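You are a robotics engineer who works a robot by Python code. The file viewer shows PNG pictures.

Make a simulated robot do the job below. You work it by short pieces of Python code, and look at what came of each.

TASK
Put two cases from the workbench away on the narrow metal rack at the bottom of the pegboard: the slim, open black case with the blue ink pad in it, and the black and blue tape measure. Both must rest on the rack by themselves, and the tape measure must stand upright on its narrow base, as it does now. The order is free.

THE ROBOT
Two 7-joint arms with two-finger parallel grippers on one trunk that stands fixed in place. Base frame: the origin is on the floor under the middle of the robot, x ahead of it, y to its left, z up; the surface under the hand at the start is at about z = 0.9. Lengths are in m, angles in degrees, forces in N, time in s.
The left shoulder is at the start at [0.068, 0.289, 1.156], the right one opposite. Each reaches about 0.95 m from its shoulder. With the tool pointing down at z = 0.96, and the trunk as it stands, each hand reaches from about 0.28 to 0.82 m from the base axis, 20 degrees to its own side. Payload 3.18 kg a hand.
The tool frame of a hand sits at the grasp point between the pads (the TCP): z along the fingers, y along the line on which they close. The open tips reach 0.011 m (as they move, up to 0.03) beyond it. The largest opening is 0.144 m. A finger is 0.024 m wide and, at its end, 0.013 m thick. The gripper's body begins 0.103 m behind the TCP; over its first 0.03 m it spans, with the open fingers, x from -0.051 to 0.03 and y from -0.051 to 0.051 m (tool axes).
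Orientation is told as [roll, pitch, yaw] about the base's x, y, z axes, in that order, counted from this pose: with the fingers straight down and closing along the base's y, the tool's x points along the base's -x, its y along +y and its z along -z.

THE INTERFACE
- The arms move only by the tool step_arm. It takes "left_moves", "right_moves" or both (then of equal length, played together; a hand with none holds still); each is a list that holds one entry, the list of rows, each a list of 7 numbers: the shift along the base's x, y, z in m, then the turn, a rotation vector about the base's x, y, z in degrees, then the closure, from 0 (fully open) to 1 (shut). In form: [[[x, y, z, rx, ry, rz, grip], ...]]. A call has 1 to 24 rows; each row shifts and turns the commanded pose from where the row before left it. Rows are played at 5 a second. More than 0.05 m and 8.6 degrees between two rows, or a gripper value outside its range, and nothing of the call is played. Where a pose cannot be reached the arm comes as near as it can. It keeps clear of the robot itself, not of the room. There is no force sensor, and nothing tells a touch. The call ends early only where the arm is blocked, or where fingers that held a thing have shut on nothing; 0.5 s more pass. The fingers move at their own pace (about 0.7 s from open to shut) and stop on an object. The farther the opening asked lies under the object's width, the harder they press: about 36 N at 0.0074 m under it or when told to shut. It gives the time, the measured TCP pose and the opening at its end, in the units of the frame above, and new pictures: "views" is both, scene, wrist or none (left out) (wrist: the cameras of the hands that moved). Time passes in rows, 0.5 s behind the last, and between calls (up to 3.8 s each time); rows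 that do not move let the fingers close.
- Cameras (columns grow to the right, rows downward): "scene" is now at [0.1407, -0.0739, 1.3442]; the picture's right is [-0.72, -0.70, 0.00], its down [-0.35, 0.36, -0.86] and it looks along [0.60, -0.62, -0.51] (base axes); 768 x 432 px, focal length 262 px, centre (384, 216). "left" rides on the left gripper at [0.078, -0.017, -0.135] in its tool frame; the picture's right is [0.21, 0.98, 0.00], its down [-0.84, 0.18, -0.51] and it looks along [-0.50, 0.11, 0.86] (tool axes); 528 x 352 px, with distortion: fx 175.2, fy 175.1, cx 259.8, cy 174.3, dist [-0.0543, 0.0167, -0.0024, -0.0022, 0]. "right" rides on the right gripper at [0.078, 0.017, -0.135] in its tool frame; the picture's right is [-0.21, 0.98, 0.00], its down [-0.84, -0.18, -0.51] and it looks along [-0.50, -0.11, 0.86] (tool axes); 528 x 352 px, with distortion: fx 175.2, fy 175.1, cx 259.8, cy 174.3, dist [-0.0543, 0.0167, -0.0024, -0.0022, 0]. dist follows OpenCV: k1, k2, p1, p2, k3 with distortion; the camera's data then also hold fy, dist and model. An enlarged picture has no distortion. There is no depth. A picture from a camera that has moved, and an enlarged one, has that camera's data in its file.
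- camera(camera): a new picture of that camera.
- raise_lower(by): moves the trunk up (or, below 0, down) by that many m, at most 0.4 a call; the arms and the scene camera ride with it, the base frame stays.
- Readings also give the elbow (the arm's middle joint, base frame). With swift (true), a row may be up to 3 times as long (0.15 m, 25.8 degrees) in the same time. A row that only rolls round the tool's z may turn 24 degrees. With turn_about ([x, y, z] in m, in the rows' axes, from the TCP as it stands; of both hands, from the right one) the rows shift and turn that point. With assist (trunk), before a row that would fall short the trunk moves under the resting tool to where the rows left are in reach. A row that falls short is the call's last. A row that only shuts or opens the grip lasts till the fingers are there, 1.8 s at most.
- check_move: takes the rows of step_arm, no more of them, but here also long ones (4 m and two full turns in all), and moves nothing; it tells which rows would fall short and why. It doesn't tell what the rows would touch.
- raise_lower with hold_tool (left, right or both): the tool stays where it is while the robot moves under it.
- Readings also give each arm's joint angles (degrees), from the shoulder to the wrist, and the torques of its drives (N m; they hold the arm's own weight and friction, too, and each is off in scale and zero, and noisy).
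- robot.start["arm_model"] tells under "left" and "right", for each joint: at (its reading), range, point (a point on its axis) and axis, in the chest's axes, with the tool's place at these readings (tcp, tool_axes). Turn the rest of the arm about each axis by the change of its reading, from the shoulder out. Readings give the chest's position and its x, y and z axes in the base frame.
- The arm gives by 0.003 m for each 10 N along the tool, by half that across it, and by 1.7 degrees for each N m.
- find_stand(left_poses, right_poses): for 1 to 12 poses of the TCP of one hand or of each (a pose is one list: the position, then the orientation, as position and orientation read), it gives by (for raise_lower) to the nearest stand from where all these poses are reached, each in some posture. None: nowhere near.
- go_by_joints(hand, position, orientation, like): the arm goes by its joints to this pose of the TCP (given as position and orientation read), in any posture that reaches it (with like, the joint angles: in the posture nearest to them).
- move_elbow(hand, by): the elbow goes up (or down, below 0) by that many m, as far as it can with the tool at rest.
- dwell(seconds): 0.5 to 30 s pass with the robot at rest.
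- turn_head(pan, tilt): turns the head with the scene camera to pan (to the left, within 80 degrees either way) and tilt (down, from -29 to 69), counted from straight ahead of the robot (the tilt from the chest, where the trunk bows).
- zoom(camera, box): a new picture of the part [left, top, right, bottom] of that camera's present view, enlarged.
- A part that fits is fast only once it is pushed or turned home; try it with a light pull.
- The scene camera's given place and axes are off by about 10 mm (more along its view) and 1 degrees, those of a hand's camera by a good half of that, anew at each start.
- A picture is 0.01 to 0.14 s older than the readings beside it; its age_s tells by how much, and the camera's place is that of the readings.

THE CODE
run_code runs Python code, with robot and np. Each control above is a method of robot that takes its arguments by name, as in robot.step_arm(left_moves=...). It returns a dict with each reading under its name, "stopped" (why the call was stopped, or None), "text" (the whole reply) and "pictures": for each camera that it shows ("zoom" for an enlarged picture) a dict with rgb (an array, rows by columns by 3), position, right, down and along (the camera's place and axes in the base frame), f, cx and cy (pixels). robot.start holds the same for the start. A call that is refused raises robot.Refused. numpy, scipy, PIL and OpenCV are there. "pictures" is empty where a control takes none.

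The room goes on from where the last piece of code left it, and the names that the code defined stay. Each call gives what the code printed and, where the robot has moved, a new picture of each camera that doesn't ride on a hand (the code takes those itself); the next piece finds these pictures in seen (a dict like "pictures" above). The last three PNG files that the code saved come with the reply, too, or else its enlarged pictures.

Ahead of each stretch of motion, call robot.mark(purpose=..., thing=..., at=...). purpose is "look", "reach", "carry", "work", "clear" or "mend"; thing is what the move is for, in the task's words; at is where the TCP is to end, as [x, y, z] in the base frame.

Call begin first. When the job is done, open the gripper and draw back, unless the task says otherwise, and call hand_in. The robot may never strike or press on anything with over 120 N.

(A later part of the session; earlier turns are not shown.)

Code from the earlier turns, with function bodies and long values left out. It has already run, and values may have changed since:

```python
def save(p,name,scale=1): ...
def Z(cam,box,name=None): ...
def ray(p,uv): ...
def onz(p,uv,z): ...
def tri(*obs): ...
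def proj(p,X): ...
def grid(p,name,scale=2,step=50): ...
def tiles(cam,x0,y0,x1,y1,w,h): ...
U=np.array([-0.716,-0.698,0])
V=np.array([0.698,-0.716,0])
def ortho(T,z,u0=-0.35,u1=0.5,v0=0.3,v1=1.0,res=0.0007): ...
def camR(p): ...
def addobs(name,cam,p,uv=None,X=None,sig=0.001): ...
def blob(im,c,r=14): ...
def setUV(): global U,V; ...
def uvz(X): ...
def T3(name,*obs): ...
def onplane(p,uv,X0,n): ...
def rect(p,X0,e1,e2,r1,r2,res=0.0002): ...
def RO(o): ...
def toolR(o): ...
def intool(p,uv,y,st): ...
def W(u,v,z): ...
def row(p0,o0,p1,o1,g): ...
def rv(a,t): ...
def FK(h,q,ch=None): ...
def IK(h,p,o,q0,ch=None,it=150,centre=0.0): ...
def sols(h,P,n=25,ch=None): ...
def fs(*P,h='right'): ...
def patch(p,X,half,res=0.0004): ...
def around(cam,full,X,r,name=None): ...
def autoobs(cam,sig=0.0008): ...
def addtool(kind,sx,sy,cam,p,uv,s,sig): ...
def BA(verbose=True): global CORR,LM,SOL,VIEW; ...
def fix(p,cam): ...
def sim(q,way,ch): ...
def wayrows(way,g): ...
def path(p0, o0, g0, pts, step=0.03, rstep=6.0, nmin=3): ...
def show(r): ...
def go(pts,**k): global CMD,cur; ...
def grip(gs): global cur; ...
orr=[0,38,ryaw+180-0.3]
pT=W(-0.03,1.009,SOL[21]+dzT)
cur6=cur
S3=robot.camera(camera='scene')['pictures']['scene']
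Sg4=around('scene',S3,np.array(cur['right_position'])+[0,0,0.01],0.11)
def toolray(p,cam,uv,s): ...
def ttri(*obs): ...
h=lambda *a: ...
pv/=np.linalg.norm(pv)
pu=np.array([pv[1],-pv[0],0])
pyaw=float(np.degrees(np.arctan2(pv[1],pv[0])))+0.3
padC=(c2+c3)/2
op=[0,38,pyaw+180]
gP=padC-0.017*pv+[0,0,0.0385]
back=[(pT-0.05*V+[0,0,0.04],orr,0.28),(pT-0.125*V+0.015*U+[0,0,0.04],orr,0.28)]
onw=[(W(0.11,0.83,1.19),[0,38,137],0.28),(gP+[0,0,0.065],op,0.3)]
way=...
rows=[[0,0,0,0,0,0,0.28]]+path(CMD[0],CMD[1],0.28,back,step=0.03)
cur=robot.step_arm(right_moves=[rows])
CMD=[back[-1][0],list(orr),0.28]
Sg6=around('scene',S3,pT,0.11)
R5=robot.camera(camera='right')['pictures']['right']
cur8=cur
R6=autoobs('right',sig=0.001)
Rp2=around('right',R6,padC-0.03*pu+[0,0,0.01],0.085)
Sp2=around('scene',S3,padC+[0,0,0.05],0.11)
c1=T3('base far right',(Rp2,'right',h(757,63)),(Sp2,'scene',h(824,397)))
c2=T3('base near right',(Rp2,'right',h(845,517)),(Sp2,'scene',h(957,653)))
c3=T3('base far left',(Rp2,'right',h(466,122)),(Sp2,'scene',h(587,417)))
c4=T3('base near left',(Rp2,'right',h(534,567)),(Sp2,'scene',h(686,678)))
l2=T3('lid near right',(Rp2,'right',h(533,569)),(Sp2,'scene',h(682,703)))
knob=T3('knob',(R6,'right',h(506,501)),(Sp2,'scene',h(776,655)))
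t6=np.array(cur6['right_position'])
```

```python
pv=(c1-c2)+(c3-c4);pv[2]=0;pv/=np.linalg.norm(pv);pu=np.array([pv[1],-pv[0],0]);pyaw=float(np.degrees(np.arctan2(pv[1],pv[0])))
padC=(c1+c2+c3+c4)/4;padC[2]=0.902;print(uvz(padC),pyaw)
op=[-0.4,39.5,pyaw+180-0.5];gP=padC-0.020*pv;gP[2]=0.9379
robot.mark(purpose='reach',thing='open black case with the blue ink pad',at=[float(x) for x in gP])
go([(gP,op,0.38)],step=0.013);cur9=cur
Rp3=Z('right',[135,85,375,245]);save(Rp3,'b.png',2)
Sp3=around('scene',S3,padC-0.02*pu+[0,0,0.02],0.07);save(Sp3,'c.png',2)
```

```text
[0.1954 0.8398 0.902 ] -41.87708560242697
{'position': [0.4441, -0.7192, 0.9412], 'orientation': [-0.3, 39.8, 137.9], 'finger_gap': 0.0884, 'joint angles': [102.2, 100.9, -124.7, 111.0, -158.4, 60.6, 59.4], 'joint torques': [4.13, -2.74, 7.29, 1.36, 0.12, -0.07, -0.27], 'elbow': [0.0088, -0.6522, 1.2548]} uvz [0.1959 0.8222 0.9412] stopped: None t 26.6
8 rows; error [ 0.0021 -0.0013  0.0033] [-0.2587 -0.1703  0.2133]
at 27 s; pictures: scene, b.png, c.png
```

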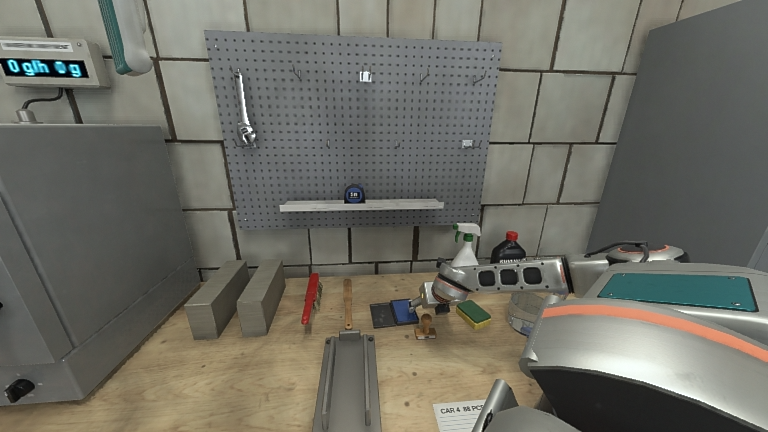

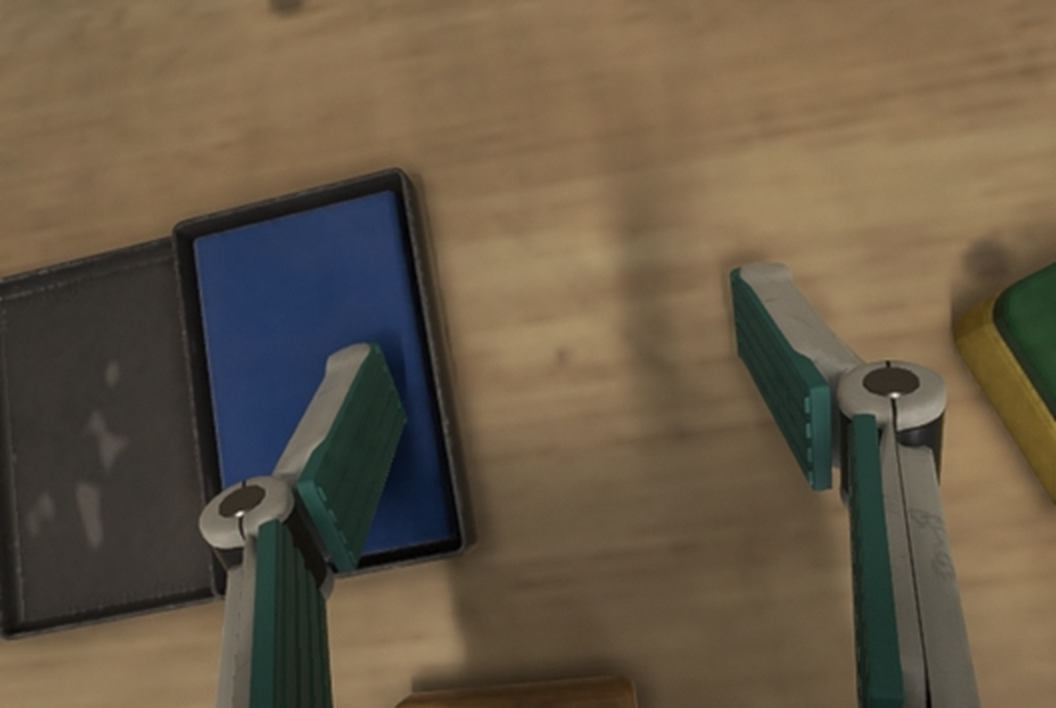

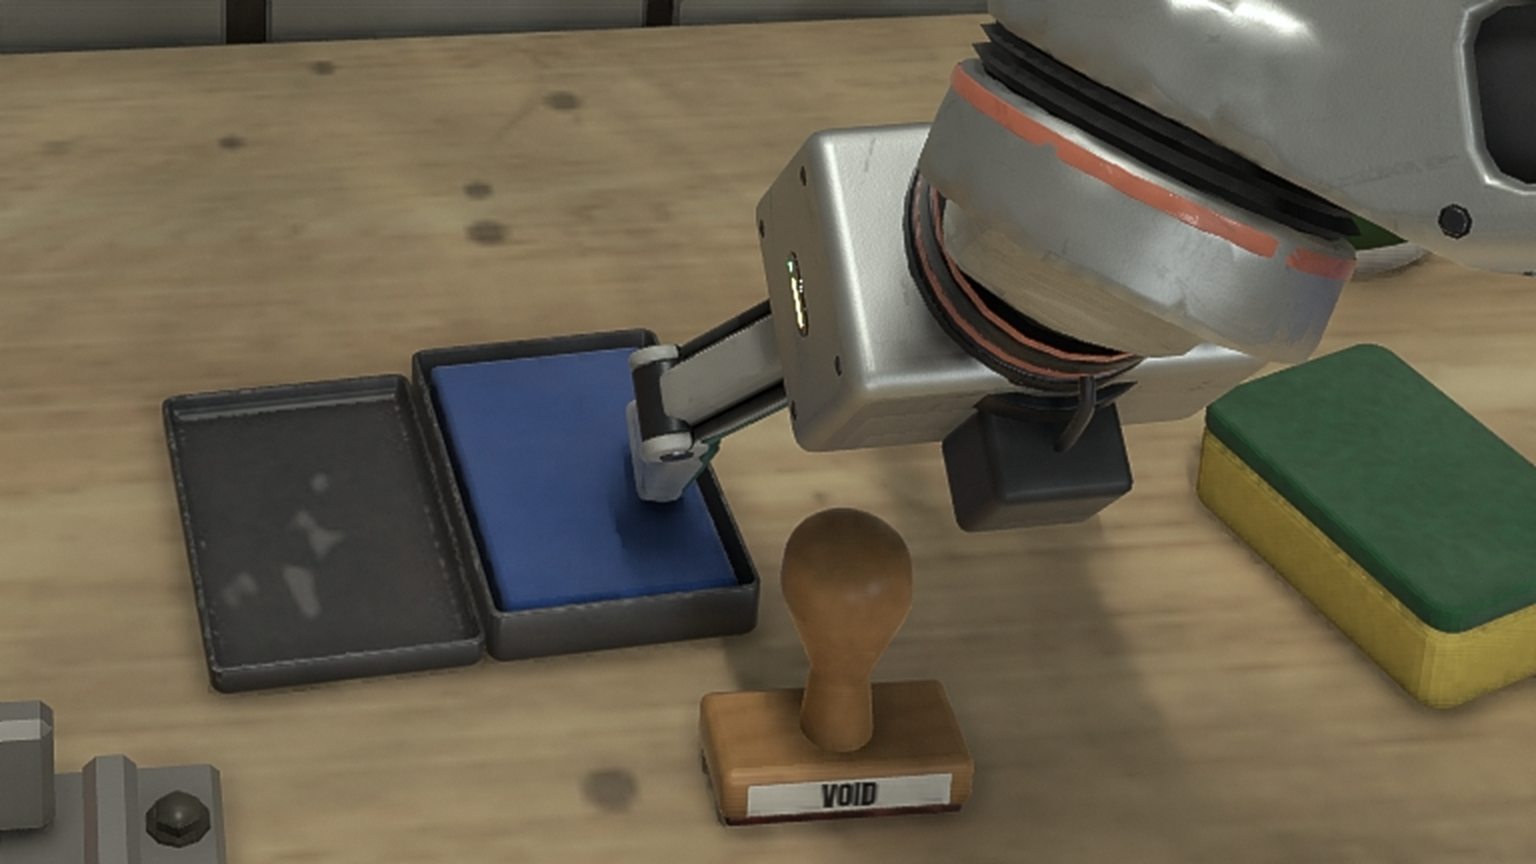

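```python
c1=T3('base far right',(Rp3,'right',h(404,166)),(Sp3,'scene',h(652,327)))
c2=T3('base near right',(Rp3,'right',h(468,553)),(Sp3,'scene',h(762,587)))
c3=T3('base far left',(Rp3,'right',h(171,224)),(Sp3,'scene',h(410,353)))
l3=T3('lid near left',(Rp3,'right',h(2,641)),(Sp3,'scene',h(209,677)))
print('knob now',uvz(onz(fix(Sp3,'scene'),h(847,573),knob[2])),'before',uvz(knob))
print('sponge corner now',uvz(onz(fix(Sp3,'scene'),h(1437,708),0.902)),'before',uvz(onz(fix(Sp2,'scene'),h(1370,791),0.902)))
R7=robot.camera(camera='right')['pictures']['right'];save(R7,'a.png',2)
Sp4=around('scene',S3,padC-0.02*pu+[0,0,0.02],0.07);save(Sp4,'c.png',1)
```

```text
base far right [ 0.5237 -0.7417  0.9173] uvz [0.1557 0.8945 0.9173] [0.0003, 0.0003]
base near right [ 0.4416 -0.6708  0.9169] uvz [0.1634 0.7863 0.9169] [0.0001, 0.0001]
base far left [ 0.5708 -0.6877  0.9163] uvz [0.0841 0.8897 0.9163] [0.0001, 0.0001]
lid near left [ 0.5355 -0.562   0.9075] uvz [0.02   0.776  0.9075] [0.0004, 0.0004]
knob now [0.1705 0.7366 0.9628] before [0.17   0.737  0.9628]
sponge corner now [0.329  0.7459 0.902 ] before [0.3299 0.7457 0.902 ]
at 27 s; pictures: a.png, c.png
```

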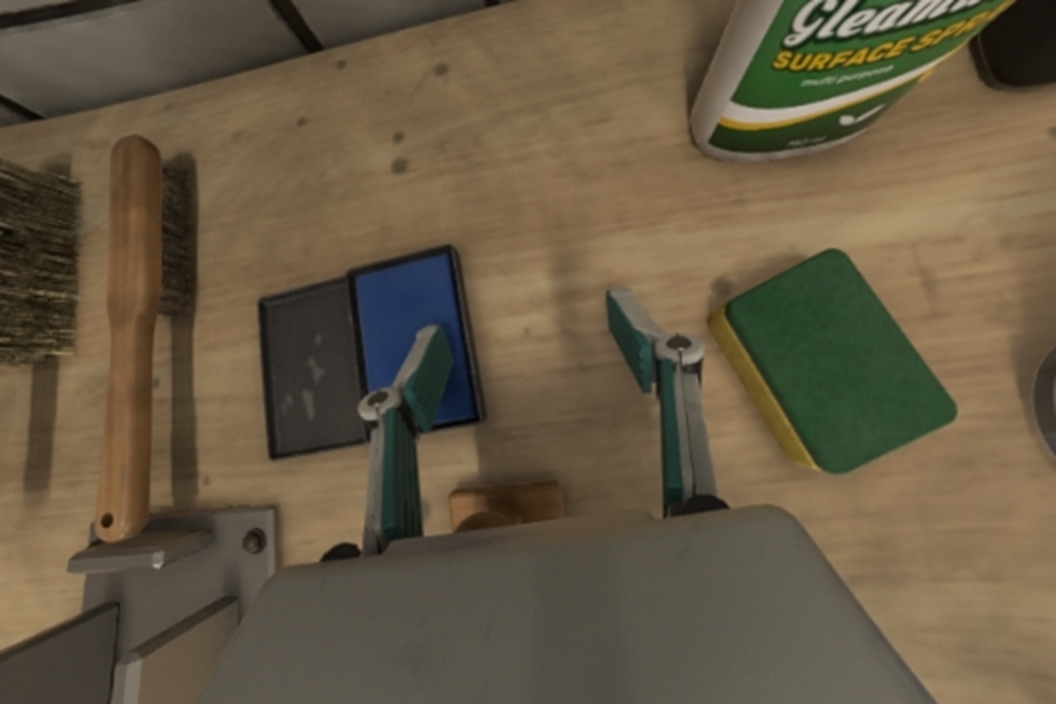

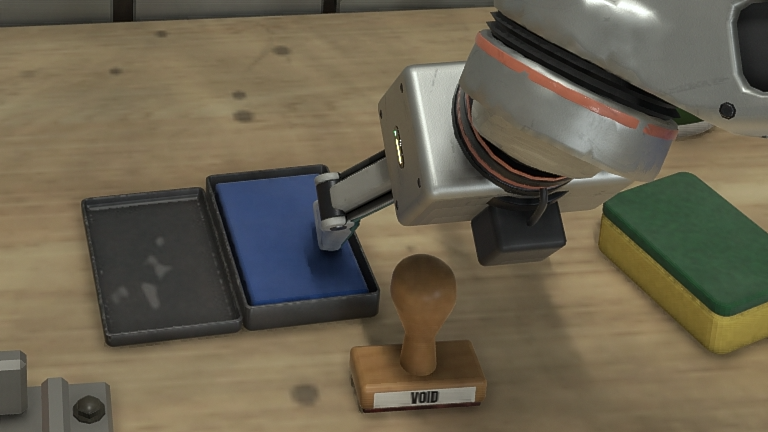

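```python
pv=(c1-c2);pv[2]=0;pv/=np.linalg.norm(pv);pu=np.array([pv[1],-pv[0],0]);pyaw=float(np.degrees(np.arctan2(pv[1],pv[0])))
padC=(c2+c3)/2;padC[2]=0.902;print(uvz(padC),pyaw)
g_old=gP.copy();op_old=op;op=[-0.4,39.5,pyaw+180-0.5];gP=padC-0.020*pv;gP[2]=0.9379
robot.mark(purpose='mend',thing='open black case with the blue ink pad',at=[float(x) for x in gP])
go([(g_old+[0,0,0.018],op_old,0.38),((g_old+gP)/2+[0,0,0.03],op,0.36),(gP+[0,0,0.02],op,0.35)],step=0.016);cur10=cur
Rp5=Z('right',[135,85,375,245]);save(Rp5,'b.png',2)
Sp5=around('scene',S3,padC-0.02*pu+[0,0,0.02],0.07);save(Sp5,'c.png',2)
for c in (c1,c2,c3):print(2*proj(fix(Rp5,'right'),c),2*proj(fix(Sp5,'scene'),c))
```

```text
[0.1238 0.838  0.902 ] -40.799940922528364
{'position': [0.4907, -0.6666, 0.9585], 'orientation': [0.0, 39.5, 139.1], 'finger_gap': 0.0926, 'joint angles': [100.3, 92.0, -121.6, 112.7, -159.7, 68.2, 63.5], 'joint torques': [8.6, -2.94, 9.82, 0.75, -0.67, -0.41, 0.02], 'elbow': [0.0653, -0.6553, 1.2687]} uvz [0.1258 0.8181 0.9585] stopped: None t 28.6
8 rows; error [-0.0004 -0.0004  0.0006] [-0.2326  0.2029  0.1455]
[654.315  145.5859] [917.5952 302.9998]
[730.984  516.1592] [1026.5978  562.5644]
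[420.1795 198.2899] [674.9449 328.6792]
at 29 s; pictures: scene, b.png, c.png
```

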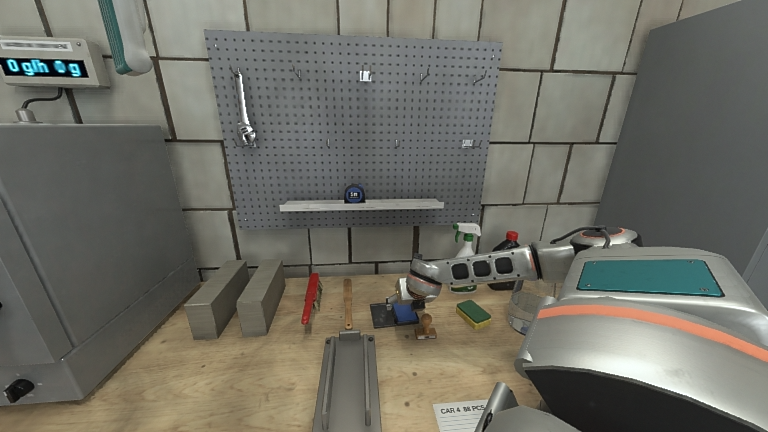

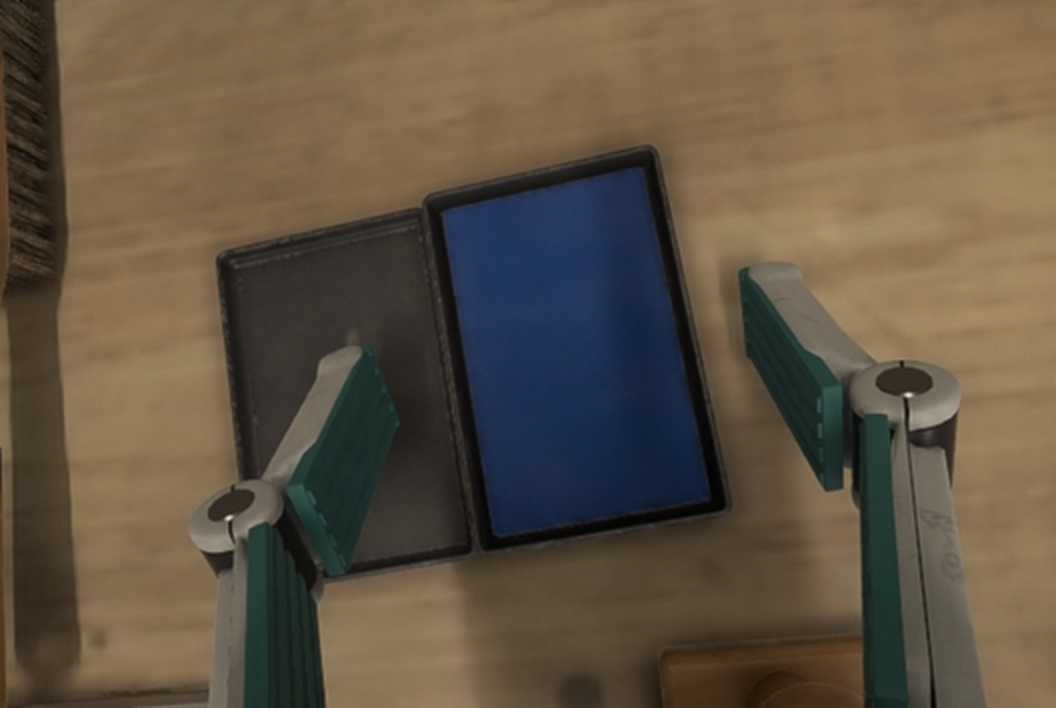

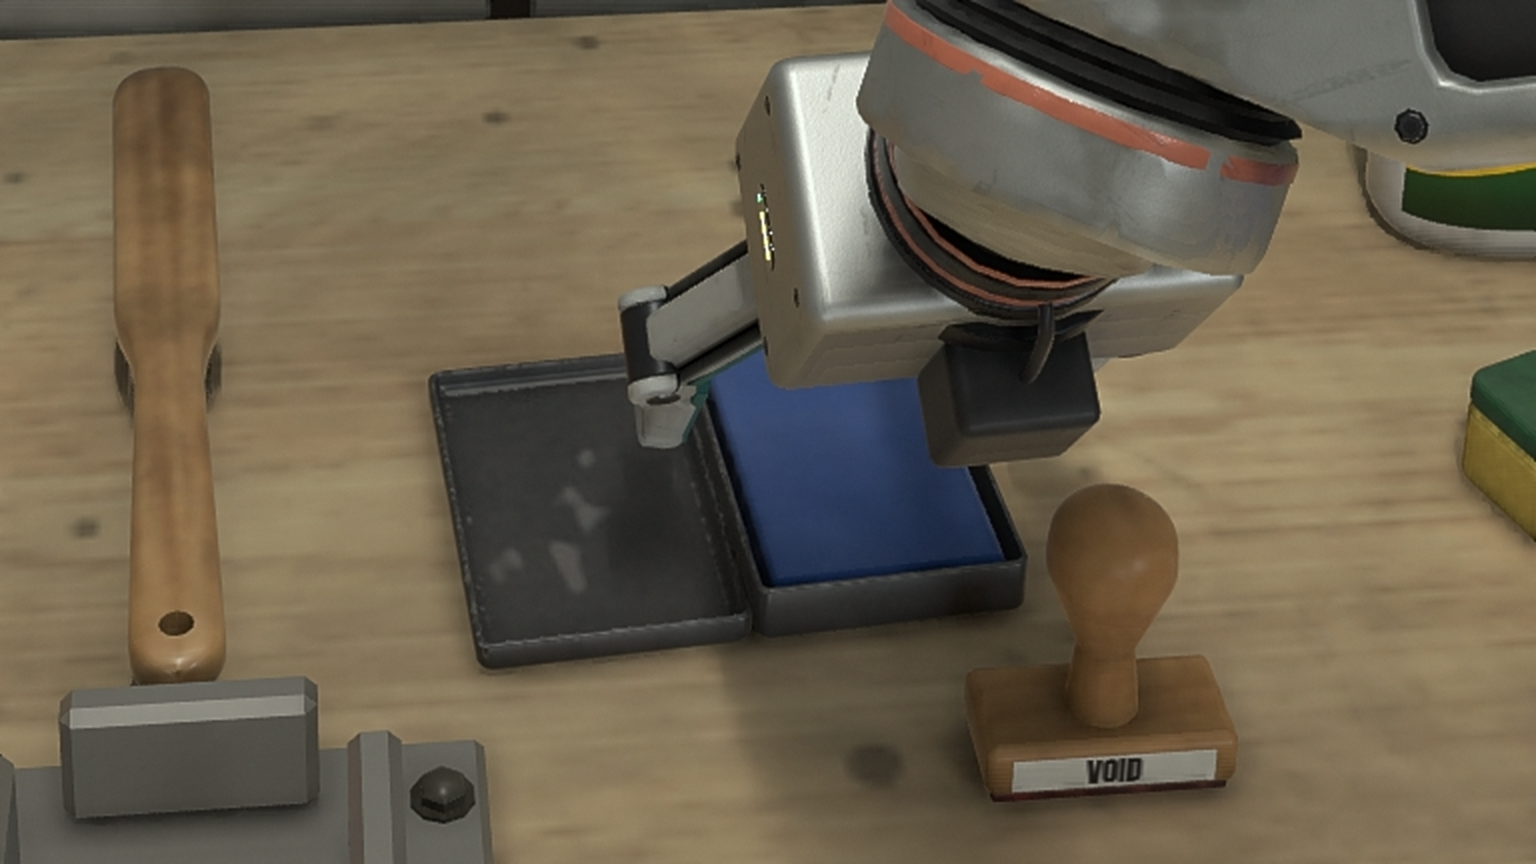

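```python
gP=gP-[0,0,0.0006]-0.0005*pu
robot.mark(purpose='reach',thing='open black case with the blue ink pad',at=[float(x) for x in gP])
go([(gP,op,0.38)],step=0.01);cur11=cur
Rp6=Z('right',[135,85,375,245]);save(Rp6,'b.png',2)
Sp6=around('scene',S3,padC-0.02*pu+[0,0,0.02],0.07);save(Sp6,'c.png',2)
```

```text
{'position': [0.4923, -0.6654, 0.9374], 'orientation': [0.0, 39.5, 139.1], 'finger_gap': 0.0895, 'joint angles': [97.9, 90.3, -123.0, 111.2, -161.2, 65.3, 68.0], 'joint torques': [9.13, -2.48, 9.36, 1.06, -0.69, -0.32, -0.05], 'elbow': [0.0796, -0.6511, 1.27]} uvz [0.1238 0.8184 0.9374] stopped: None t 30.0
5 rows; error [0.0009 0.0004 0.0001] [-0.2326  0.2029  0.1455]
at 30 s; pictures: scene, b.png, c.png
```

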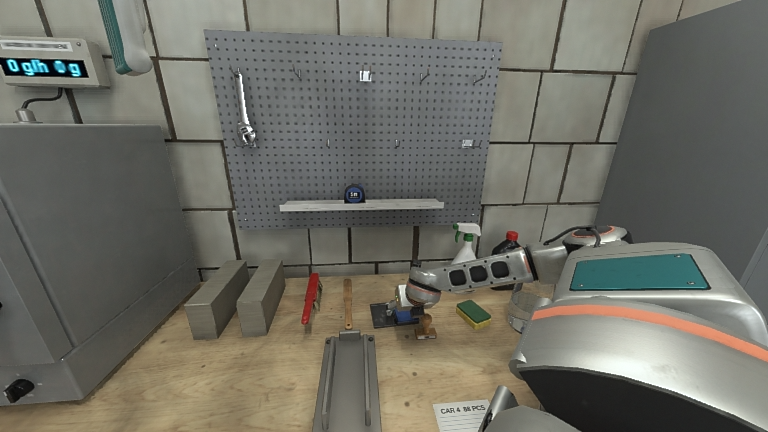

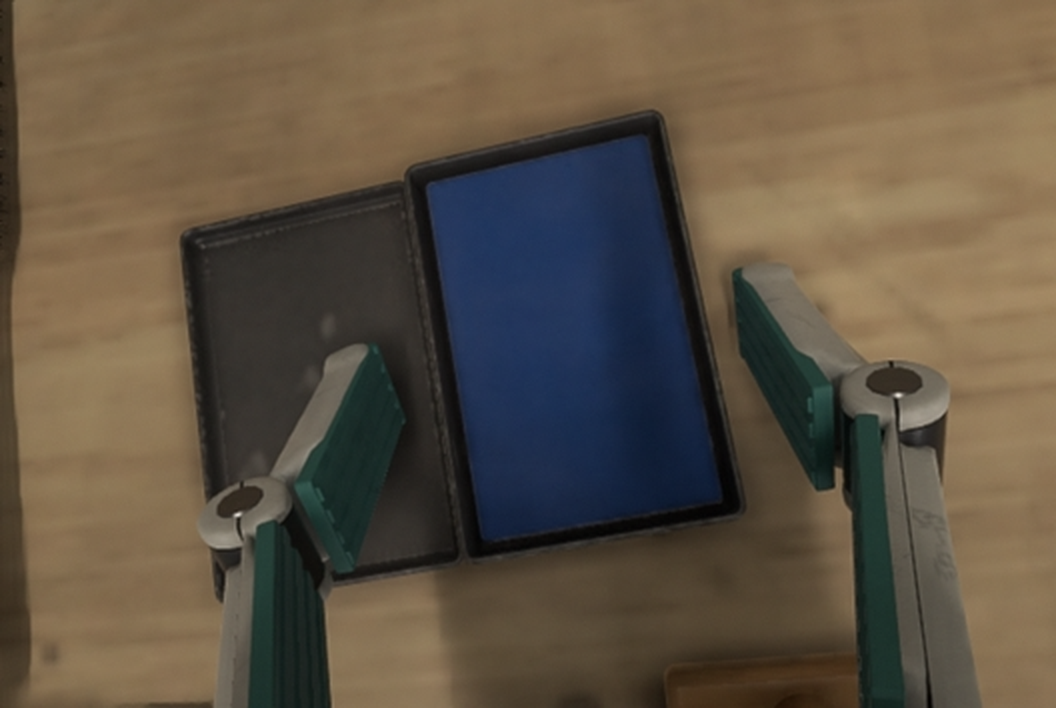

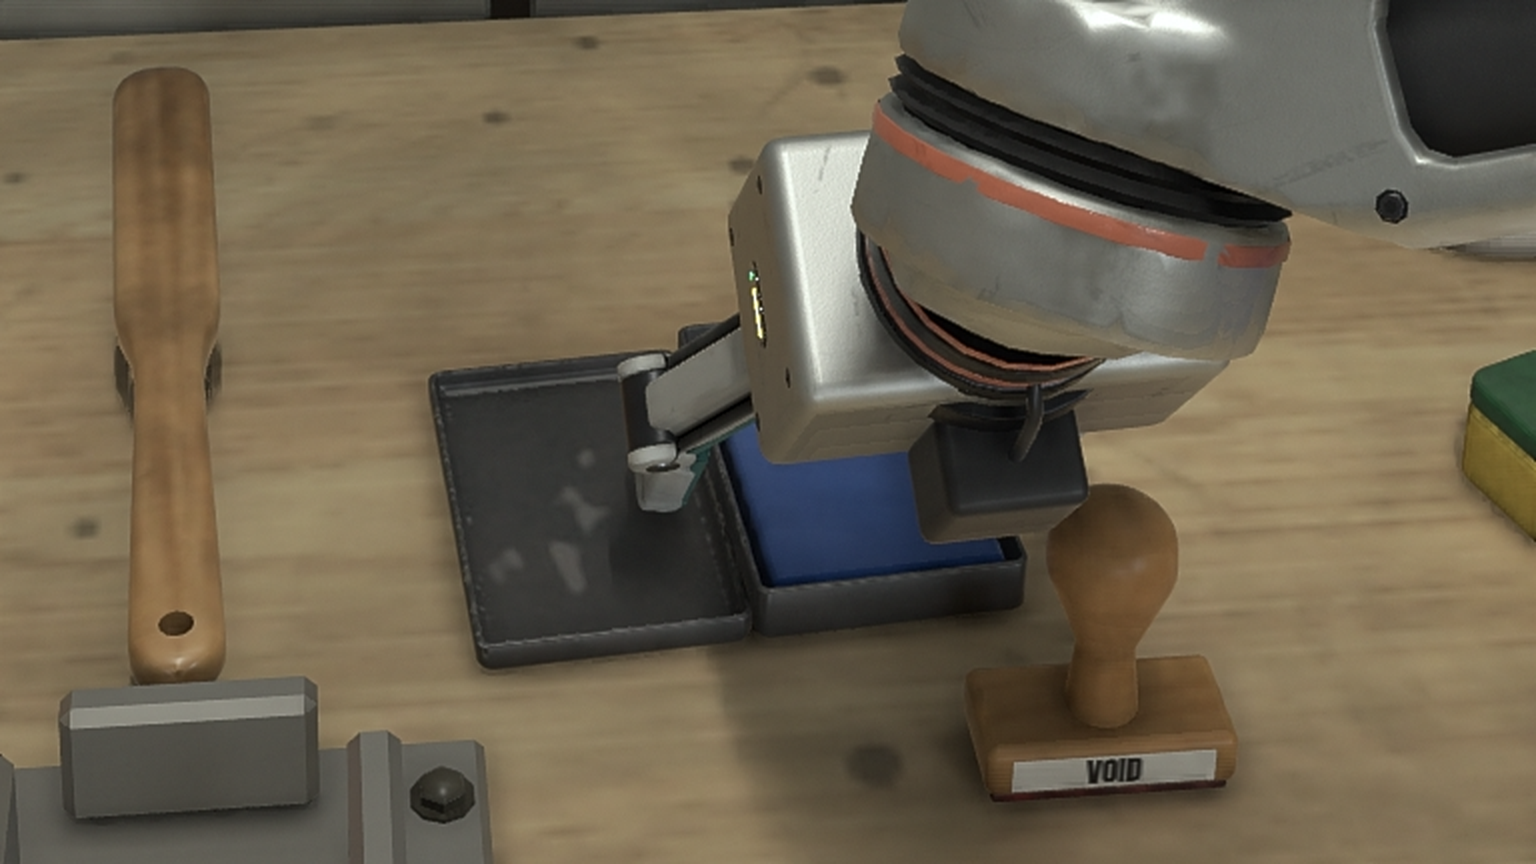

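```python
grip([0.48,1.0]);cur12=cur
Rp7=Z('right',[135,85,375,245]);save(Rp7,'b.png',2)
Sp7=around('scene',S3,padC-0.02*pu+[0,0,0.02],0.07);save(Sp7,'c.png',2)
```

```text
{'position': [0.4916, -0.6658, 0.9382], 'orientation': [-0.1, 39.6, 139.0], 'finger_gap': 0.0725, 'joint angles': [98.0, 90.4, -123.0, 111.3, -161.2, 65.2, 68.1], 'joint torques': [7.45, -2.87, 8.81, 1.33, -0.17, -0.14, 0.04], 'elbow': [0.0748, -0.6501, 1.2695]} uvz [0.1246 0.8182 0.9382] stopped: None t 31.1
at 31 s; pictures: scene, b.png, c.png
```

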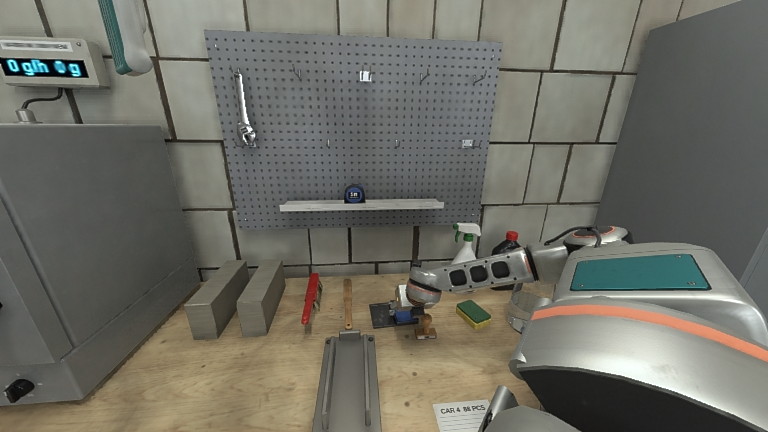

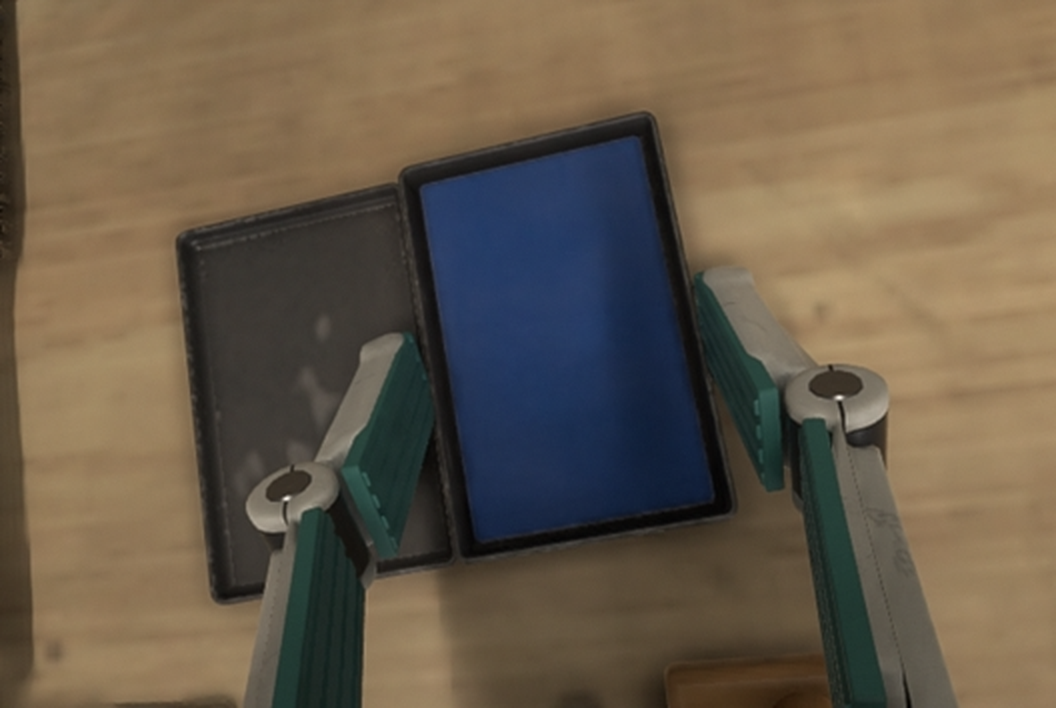

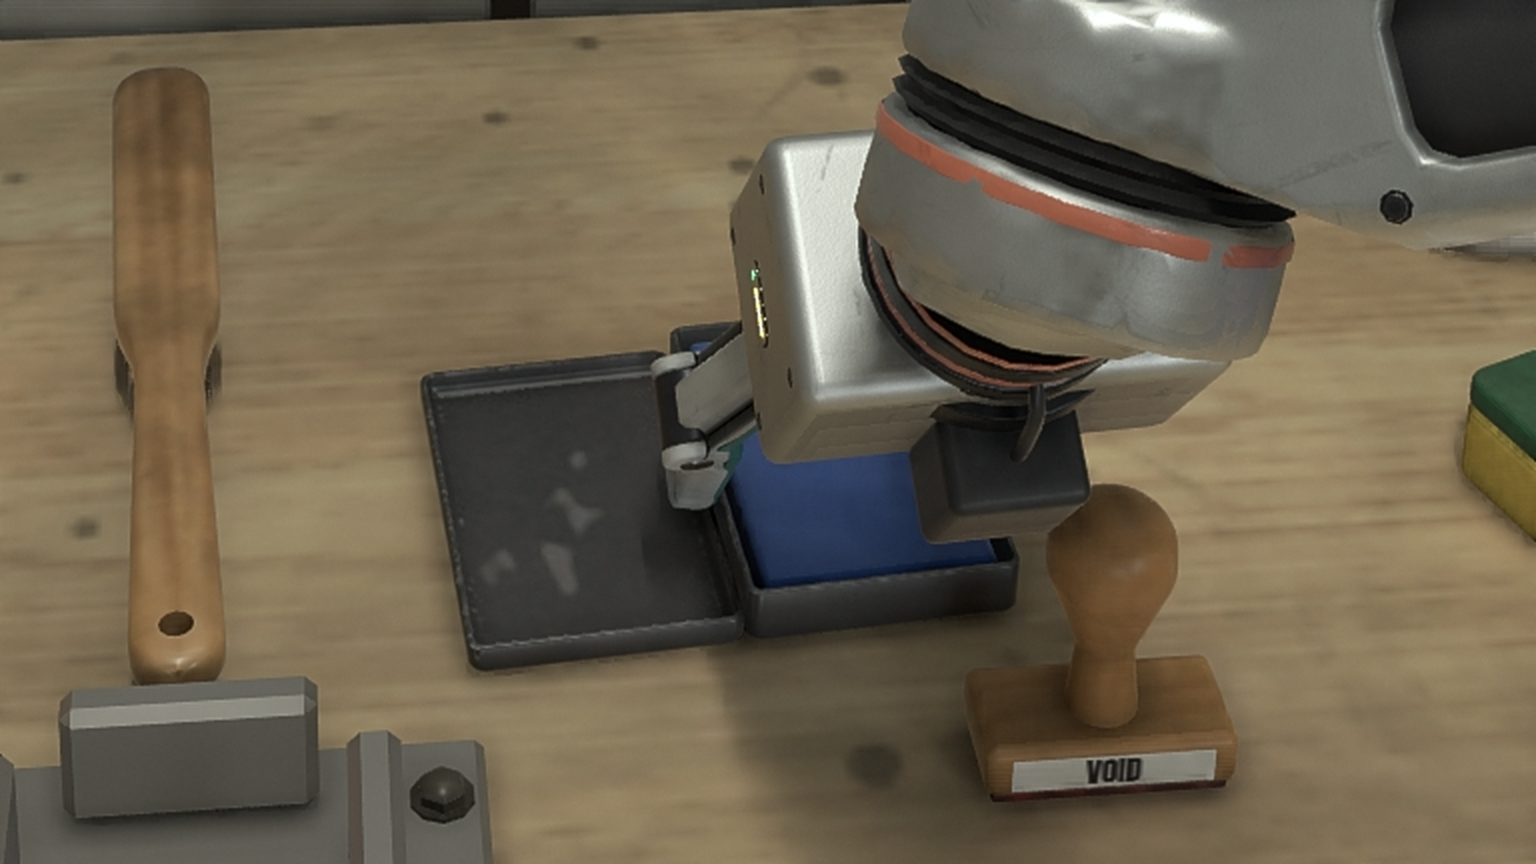

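```python
ryaw=float(np.degrees(SOL[22]));tilt=float(np.degrees(np.arctan2(0.0142,0.0967-0.002-0.006)));print(tilt)
opr=[-0.4,39.5-tilt,ryaw+180-0.5]
pP=W(0.175,0.988,1.277)
way=[(CMD[0],CMD[1]),(gP+[0,0,0.035],op),(gP+[0,0,0.15],op),(W(0.16,0.86,1.31),[-0.4,37,136]),(pP+[0,0,0.035],opr),(pP,opr)]
print(robot.check_move(right_moves=[wayrows(way,1.)])['text'])
robot.mark(purpose='carry',thing='open black case with the blue ink pad',at=[float(x) for x in pP])
go([(gP+[0,0,0.035],op,1.)],step=0.012)
Rp8=Z('right',[135,85,375,245]);save(Rp8,'b.png',2)
Sp8=around('scene',S3,padC-0.02*pu+[0,0,0.03],0.07);save(Sp8,'c.png',2);cur13=cur
```

```text
9.095315462735474
every row is in reach
{'position': [0.4939, -0.6666, 0.9708], 'orientation': [-0.3, 39.5, 139.0], 'finger_gap': 0.0725, 'joint angles': [99.8, 92.6, -118.7, 113.2, -158.4, 69.9, 61.0], 'joint torques': [9.66, -2.12, 10.49, 1.21, -0.68, -0.3, -0.1], 'elbow': [0.0629, -0.6518, 1.2668]} uvz [0.1235 0.8204 0.9708] stopped: None t 32.5
5 rows; error [ 0.0025 -0.0008 -0.0015] [-0.0581  0.0508  0.2363]
at 32 s; pictures: scene, b.png, c.png
```

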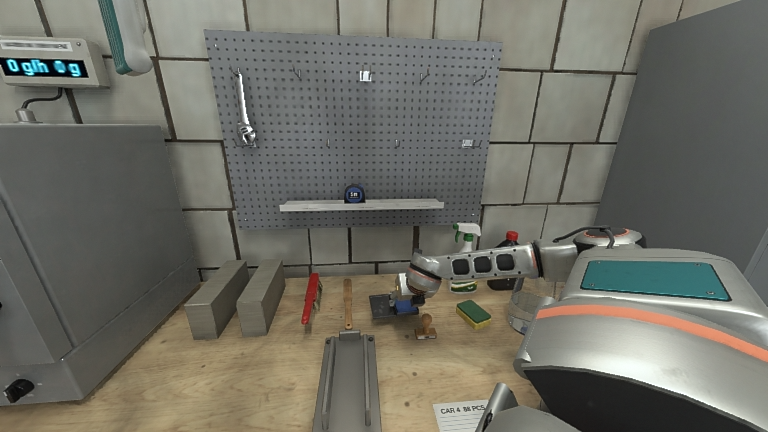

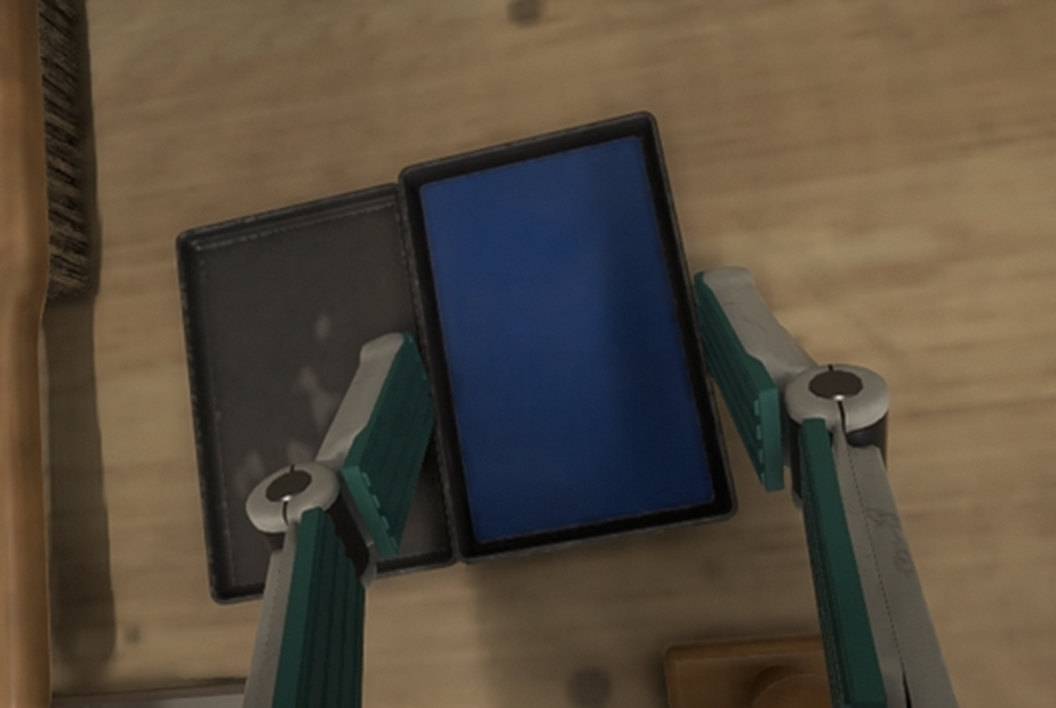

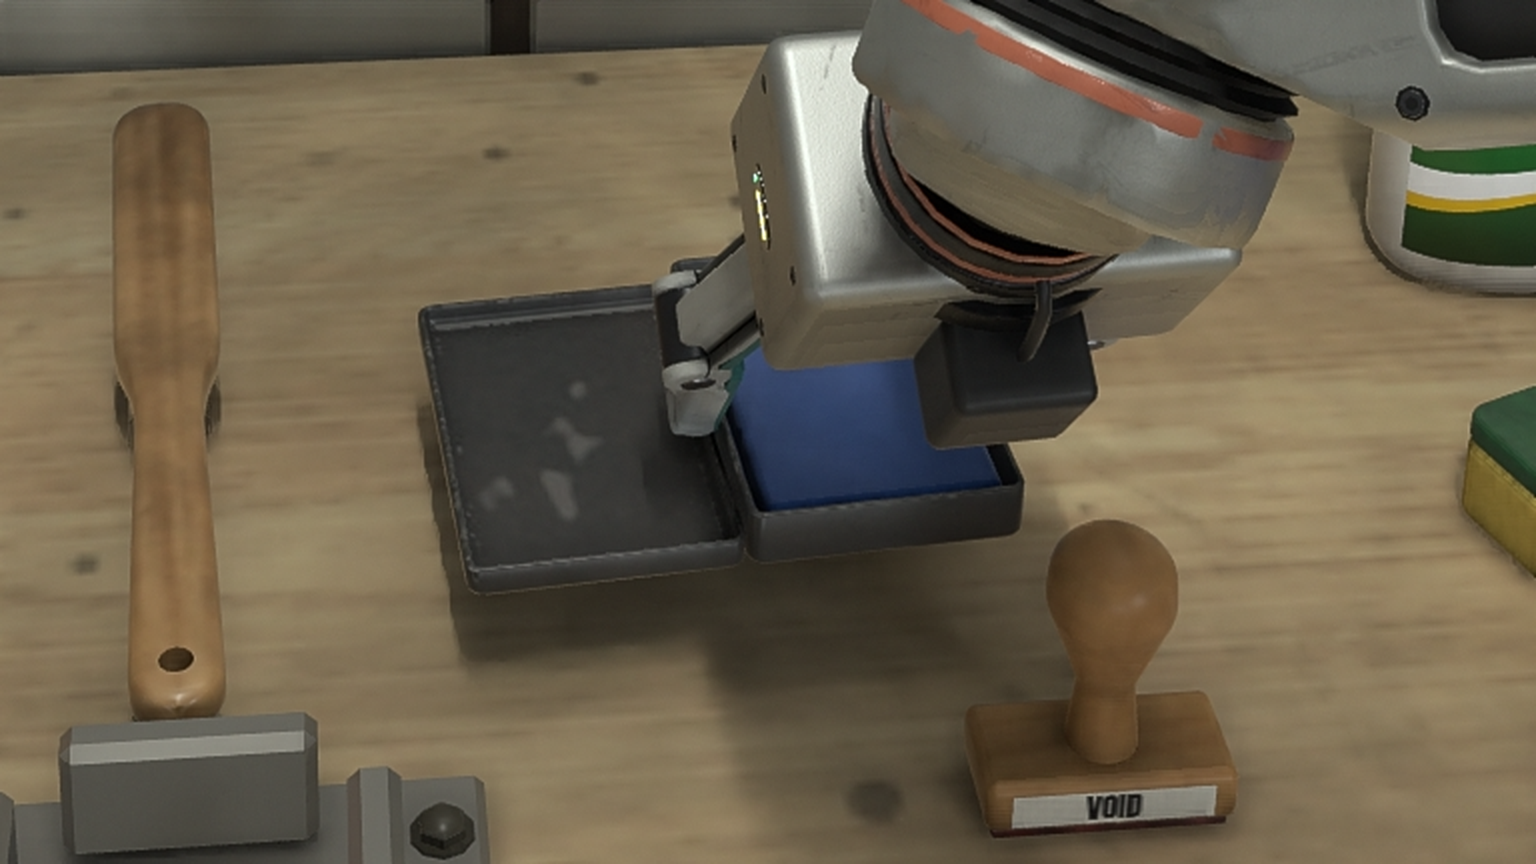

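```python
pP=W(0.175,0.9885,1.2774)
robot.mark(purpose='carry',thing='open black case with the blue ink pad',at=[float(x) for x in pP])
go([(gP+[0,0,0.13]+0.004*V,op,1.),(W(0.15,0.835,1.25),[-0.4,37,137],1.),(W(0.168,0.89,1.32),[-0.4,34,135.5],1.),(pP+[0,0,0.024]-0.005*V,opr,1.)],step=0.028);cur14=cur
Rp9=Z('right',[135,65,375,225]);save(Rp9,'b.png',2)
Rp9b=Z('right',[135,85,375,245]);save(Rp9b,'a.png',2)
Sp9=around('scene',S3,pP-0.03*U,0.09);save(Sp9,'c.png',2)
```

```text
{'position': [0.5734, -0.8186, 1.3025], 'orientation': [-0.2, 30.3, 135.0], 'finger_gap': 0.0725, 'joint angles': [117.1, 65.6, -87.0, 49.7, -148.7, 110.1, -12.1], 'joint torques': [17.06, -9.97, 6.87, 2.94, -0.11, -0.58, -0.07], 'elbow': [0.2101, -0.6064, 1.3663]} uvz [0.175  0.984  1.3025] stopped: None t 36.9
19 rows; error [ 0.0003 -0.0004  0.0011] [-0.0473  0.1962  0.302 ]
at 37 s; pictures: scene, b.png, a.png, c.png
```

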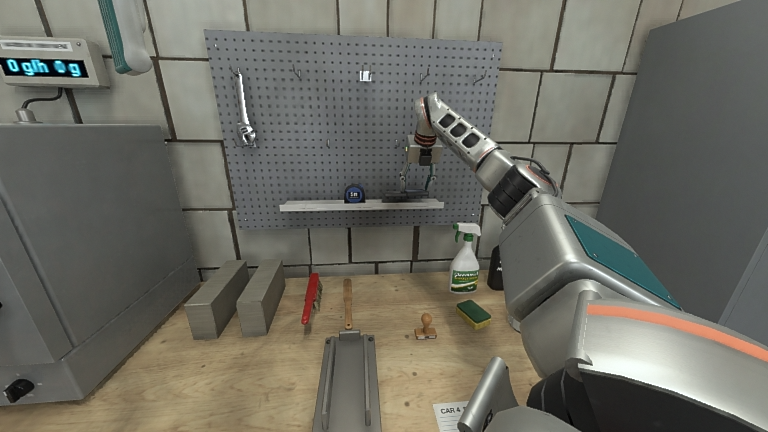

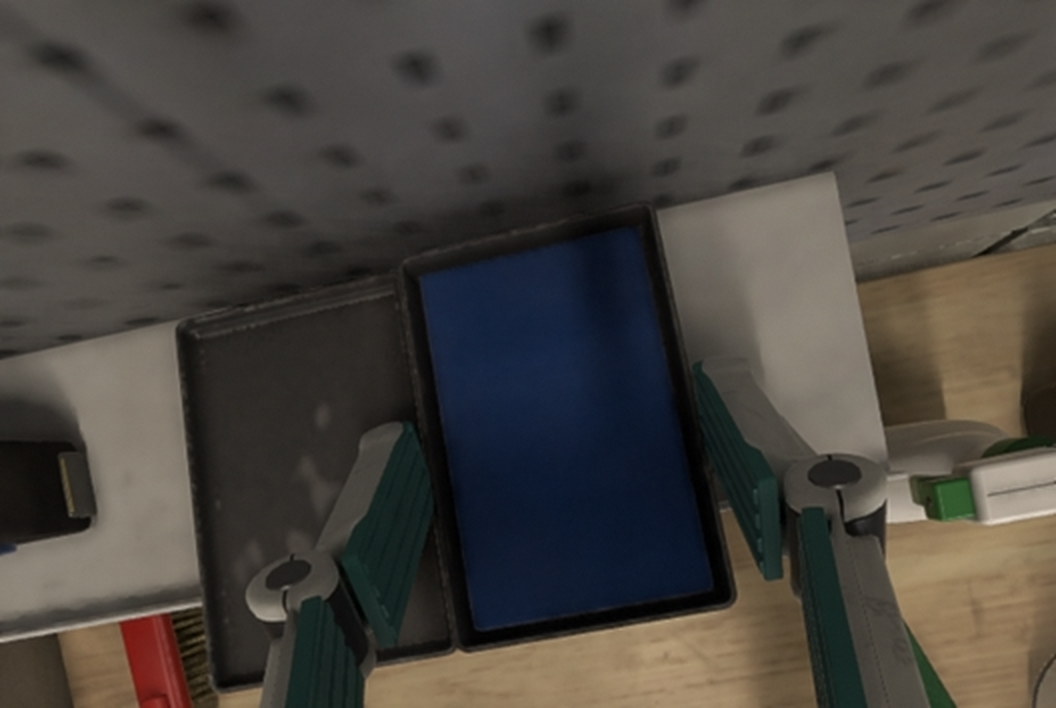

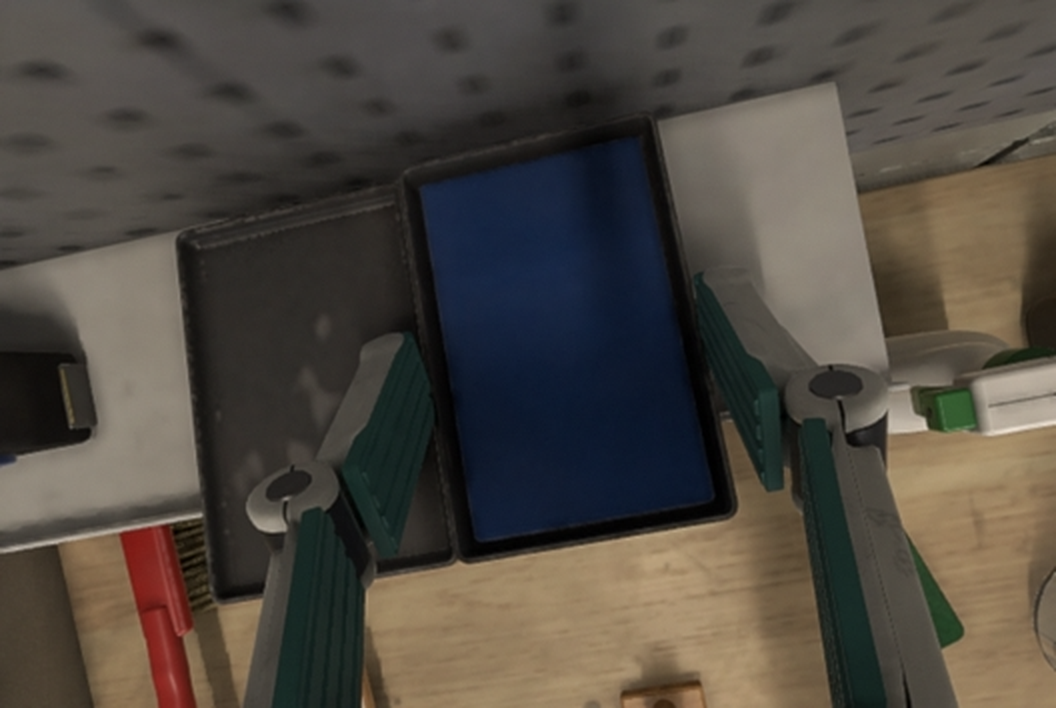

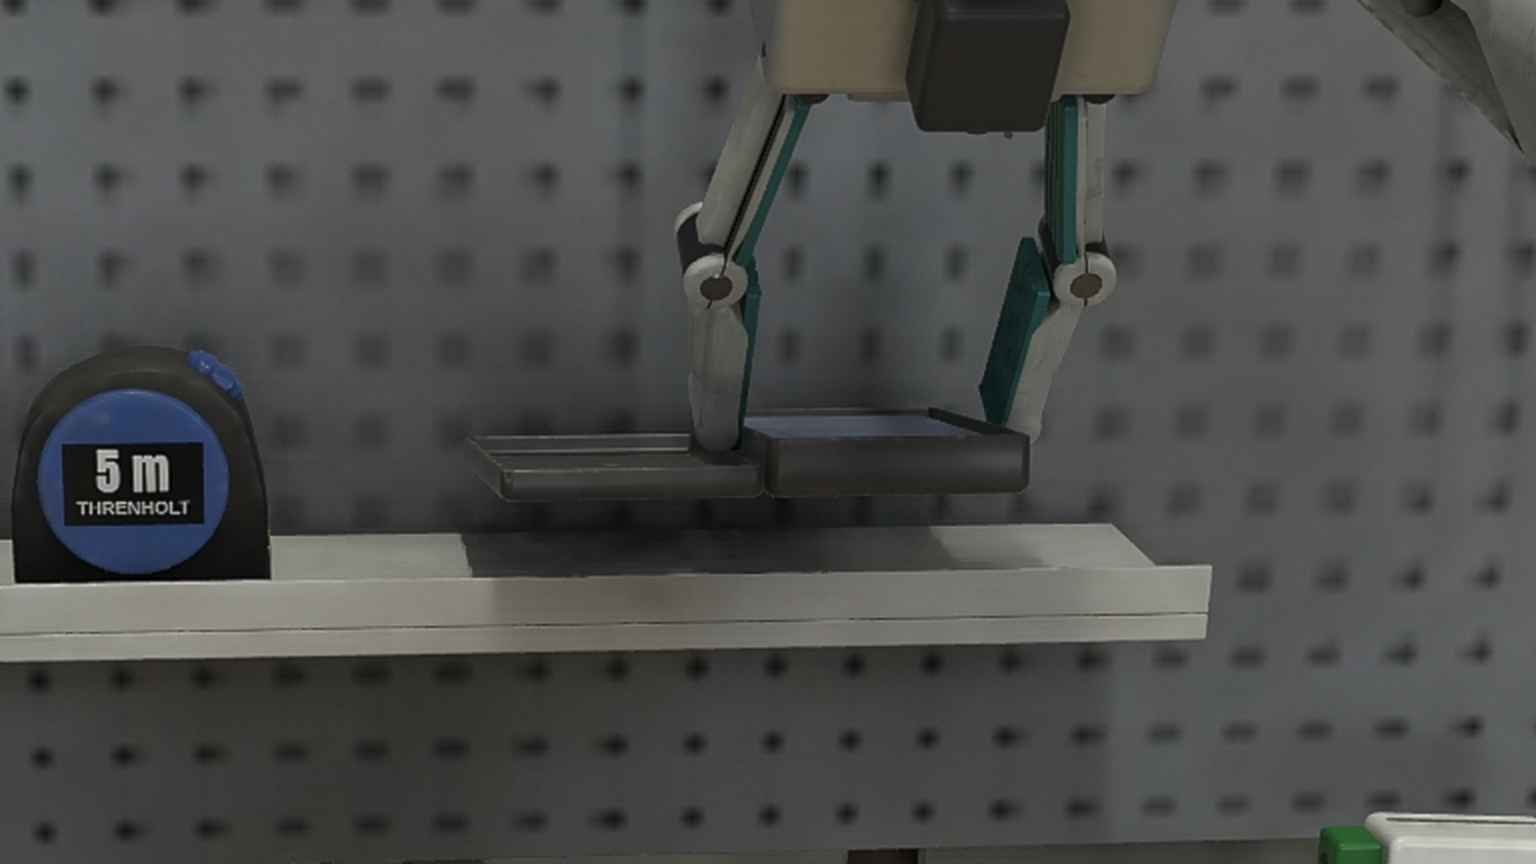

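```python
k1=T3('base far right',(Rp9b,'right',h(654,113)),(Sp9,'scene',h(935,407)))
k2=T3('base near right',(Rp9b,'right',h(739,517)),(Sp9,'scene',h(1031,434)))
k3=T3('lid far left',(Rp9b,'right',h(175,233)),(Sp9,'scene',h(465,437)))
k4=T3('lid near left',(Rp9b,'right',h(213,606)),(Sp9,'scene',h(502,472)))
k5=T3('rack back right',(Rp9b,'right',h(835,82)),(Sp9,'scene',h(1111,523)))
print('tilt',np.degrees(np.arctan2(k2[2]-k1[2],(k1-k2)@V)),np.degrees(np.arctan2(k4[2]-k3[2],(k3-k4)@V)))
for uv in ((1015,491),(515,502)):print('near bottom',uvz(onplane(fix(Sp9,'scene'),h(*uv),k2-0.0022*V,V)))
```

```text
base far right [ 0.5982 -0.8922  1.2687] uvz [0.2097 1.0535 1.2687] [0.0002, 0.0002]
base near right [ 0.5224 -0.8172  1.2861] uvz [0.21   0.9469 1.2861] [0.0002, 0.0002]
lid far left [ 0.699  -0.7904  1.2613] uvz [0.0664 1.0531 1.2613] [0.0, 0.0]
lid near left [ 0.6224 -0.7144  1.278 ] uvz [0.0666 0.9452 1.278 ] [0.0001, 0.0001]
rack back right [ 0.5627 -0.9421  1.2287] uvz [0.2701 1.0637 1.2287] [0.0, 0.0]
tilt 9.246659526001798 8.800840883594033
near bottom [0.2062 0.9447 1.2709]
near bottom [0.0703 0.9447 1.2698]
at 37 s; pictures: none, as the robot has not moved
```

```python
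pP=CMD[0]+0.006*V-[0,0,0.025]
robot.mark(purpose='carry',thing='open black case with the blue ink pad',at=[float(x) for x in pP])
go([(pP,opr,1.)],step=0.007);cur15=cur
Rp10=Z('right',[135,85,375,245]);save(Rp10,'a.png',2)
Sp10=around('scene',S3,pP-0.03*U,0.09);save(Sp10,'c.png',2)
```

```text
{'position': [0.5767, -0.824, 1.2775], 'orientation': [-0.3, 30.5, 134.9], 'finger_gap': 0.0725, 'joint angles': [113.6, 67.0, -85.9, 51.2, -146.8, 106.8, -9.4], 'joint torques': [15.32, -7.63, 6.74, 2.58, -0.12, -0.49, -0.1], 'elbow': [0.2064, -0.6155, 1.3509]} uvz [0.1765 0.9901 1.2775] stopped: None t 38.4
6 rows; error [-0.0006 -0.0016  0.0011] [-0.1284 -0.0059  0.2523]
at 38 s; pictures: scene, a.png, c.png
```

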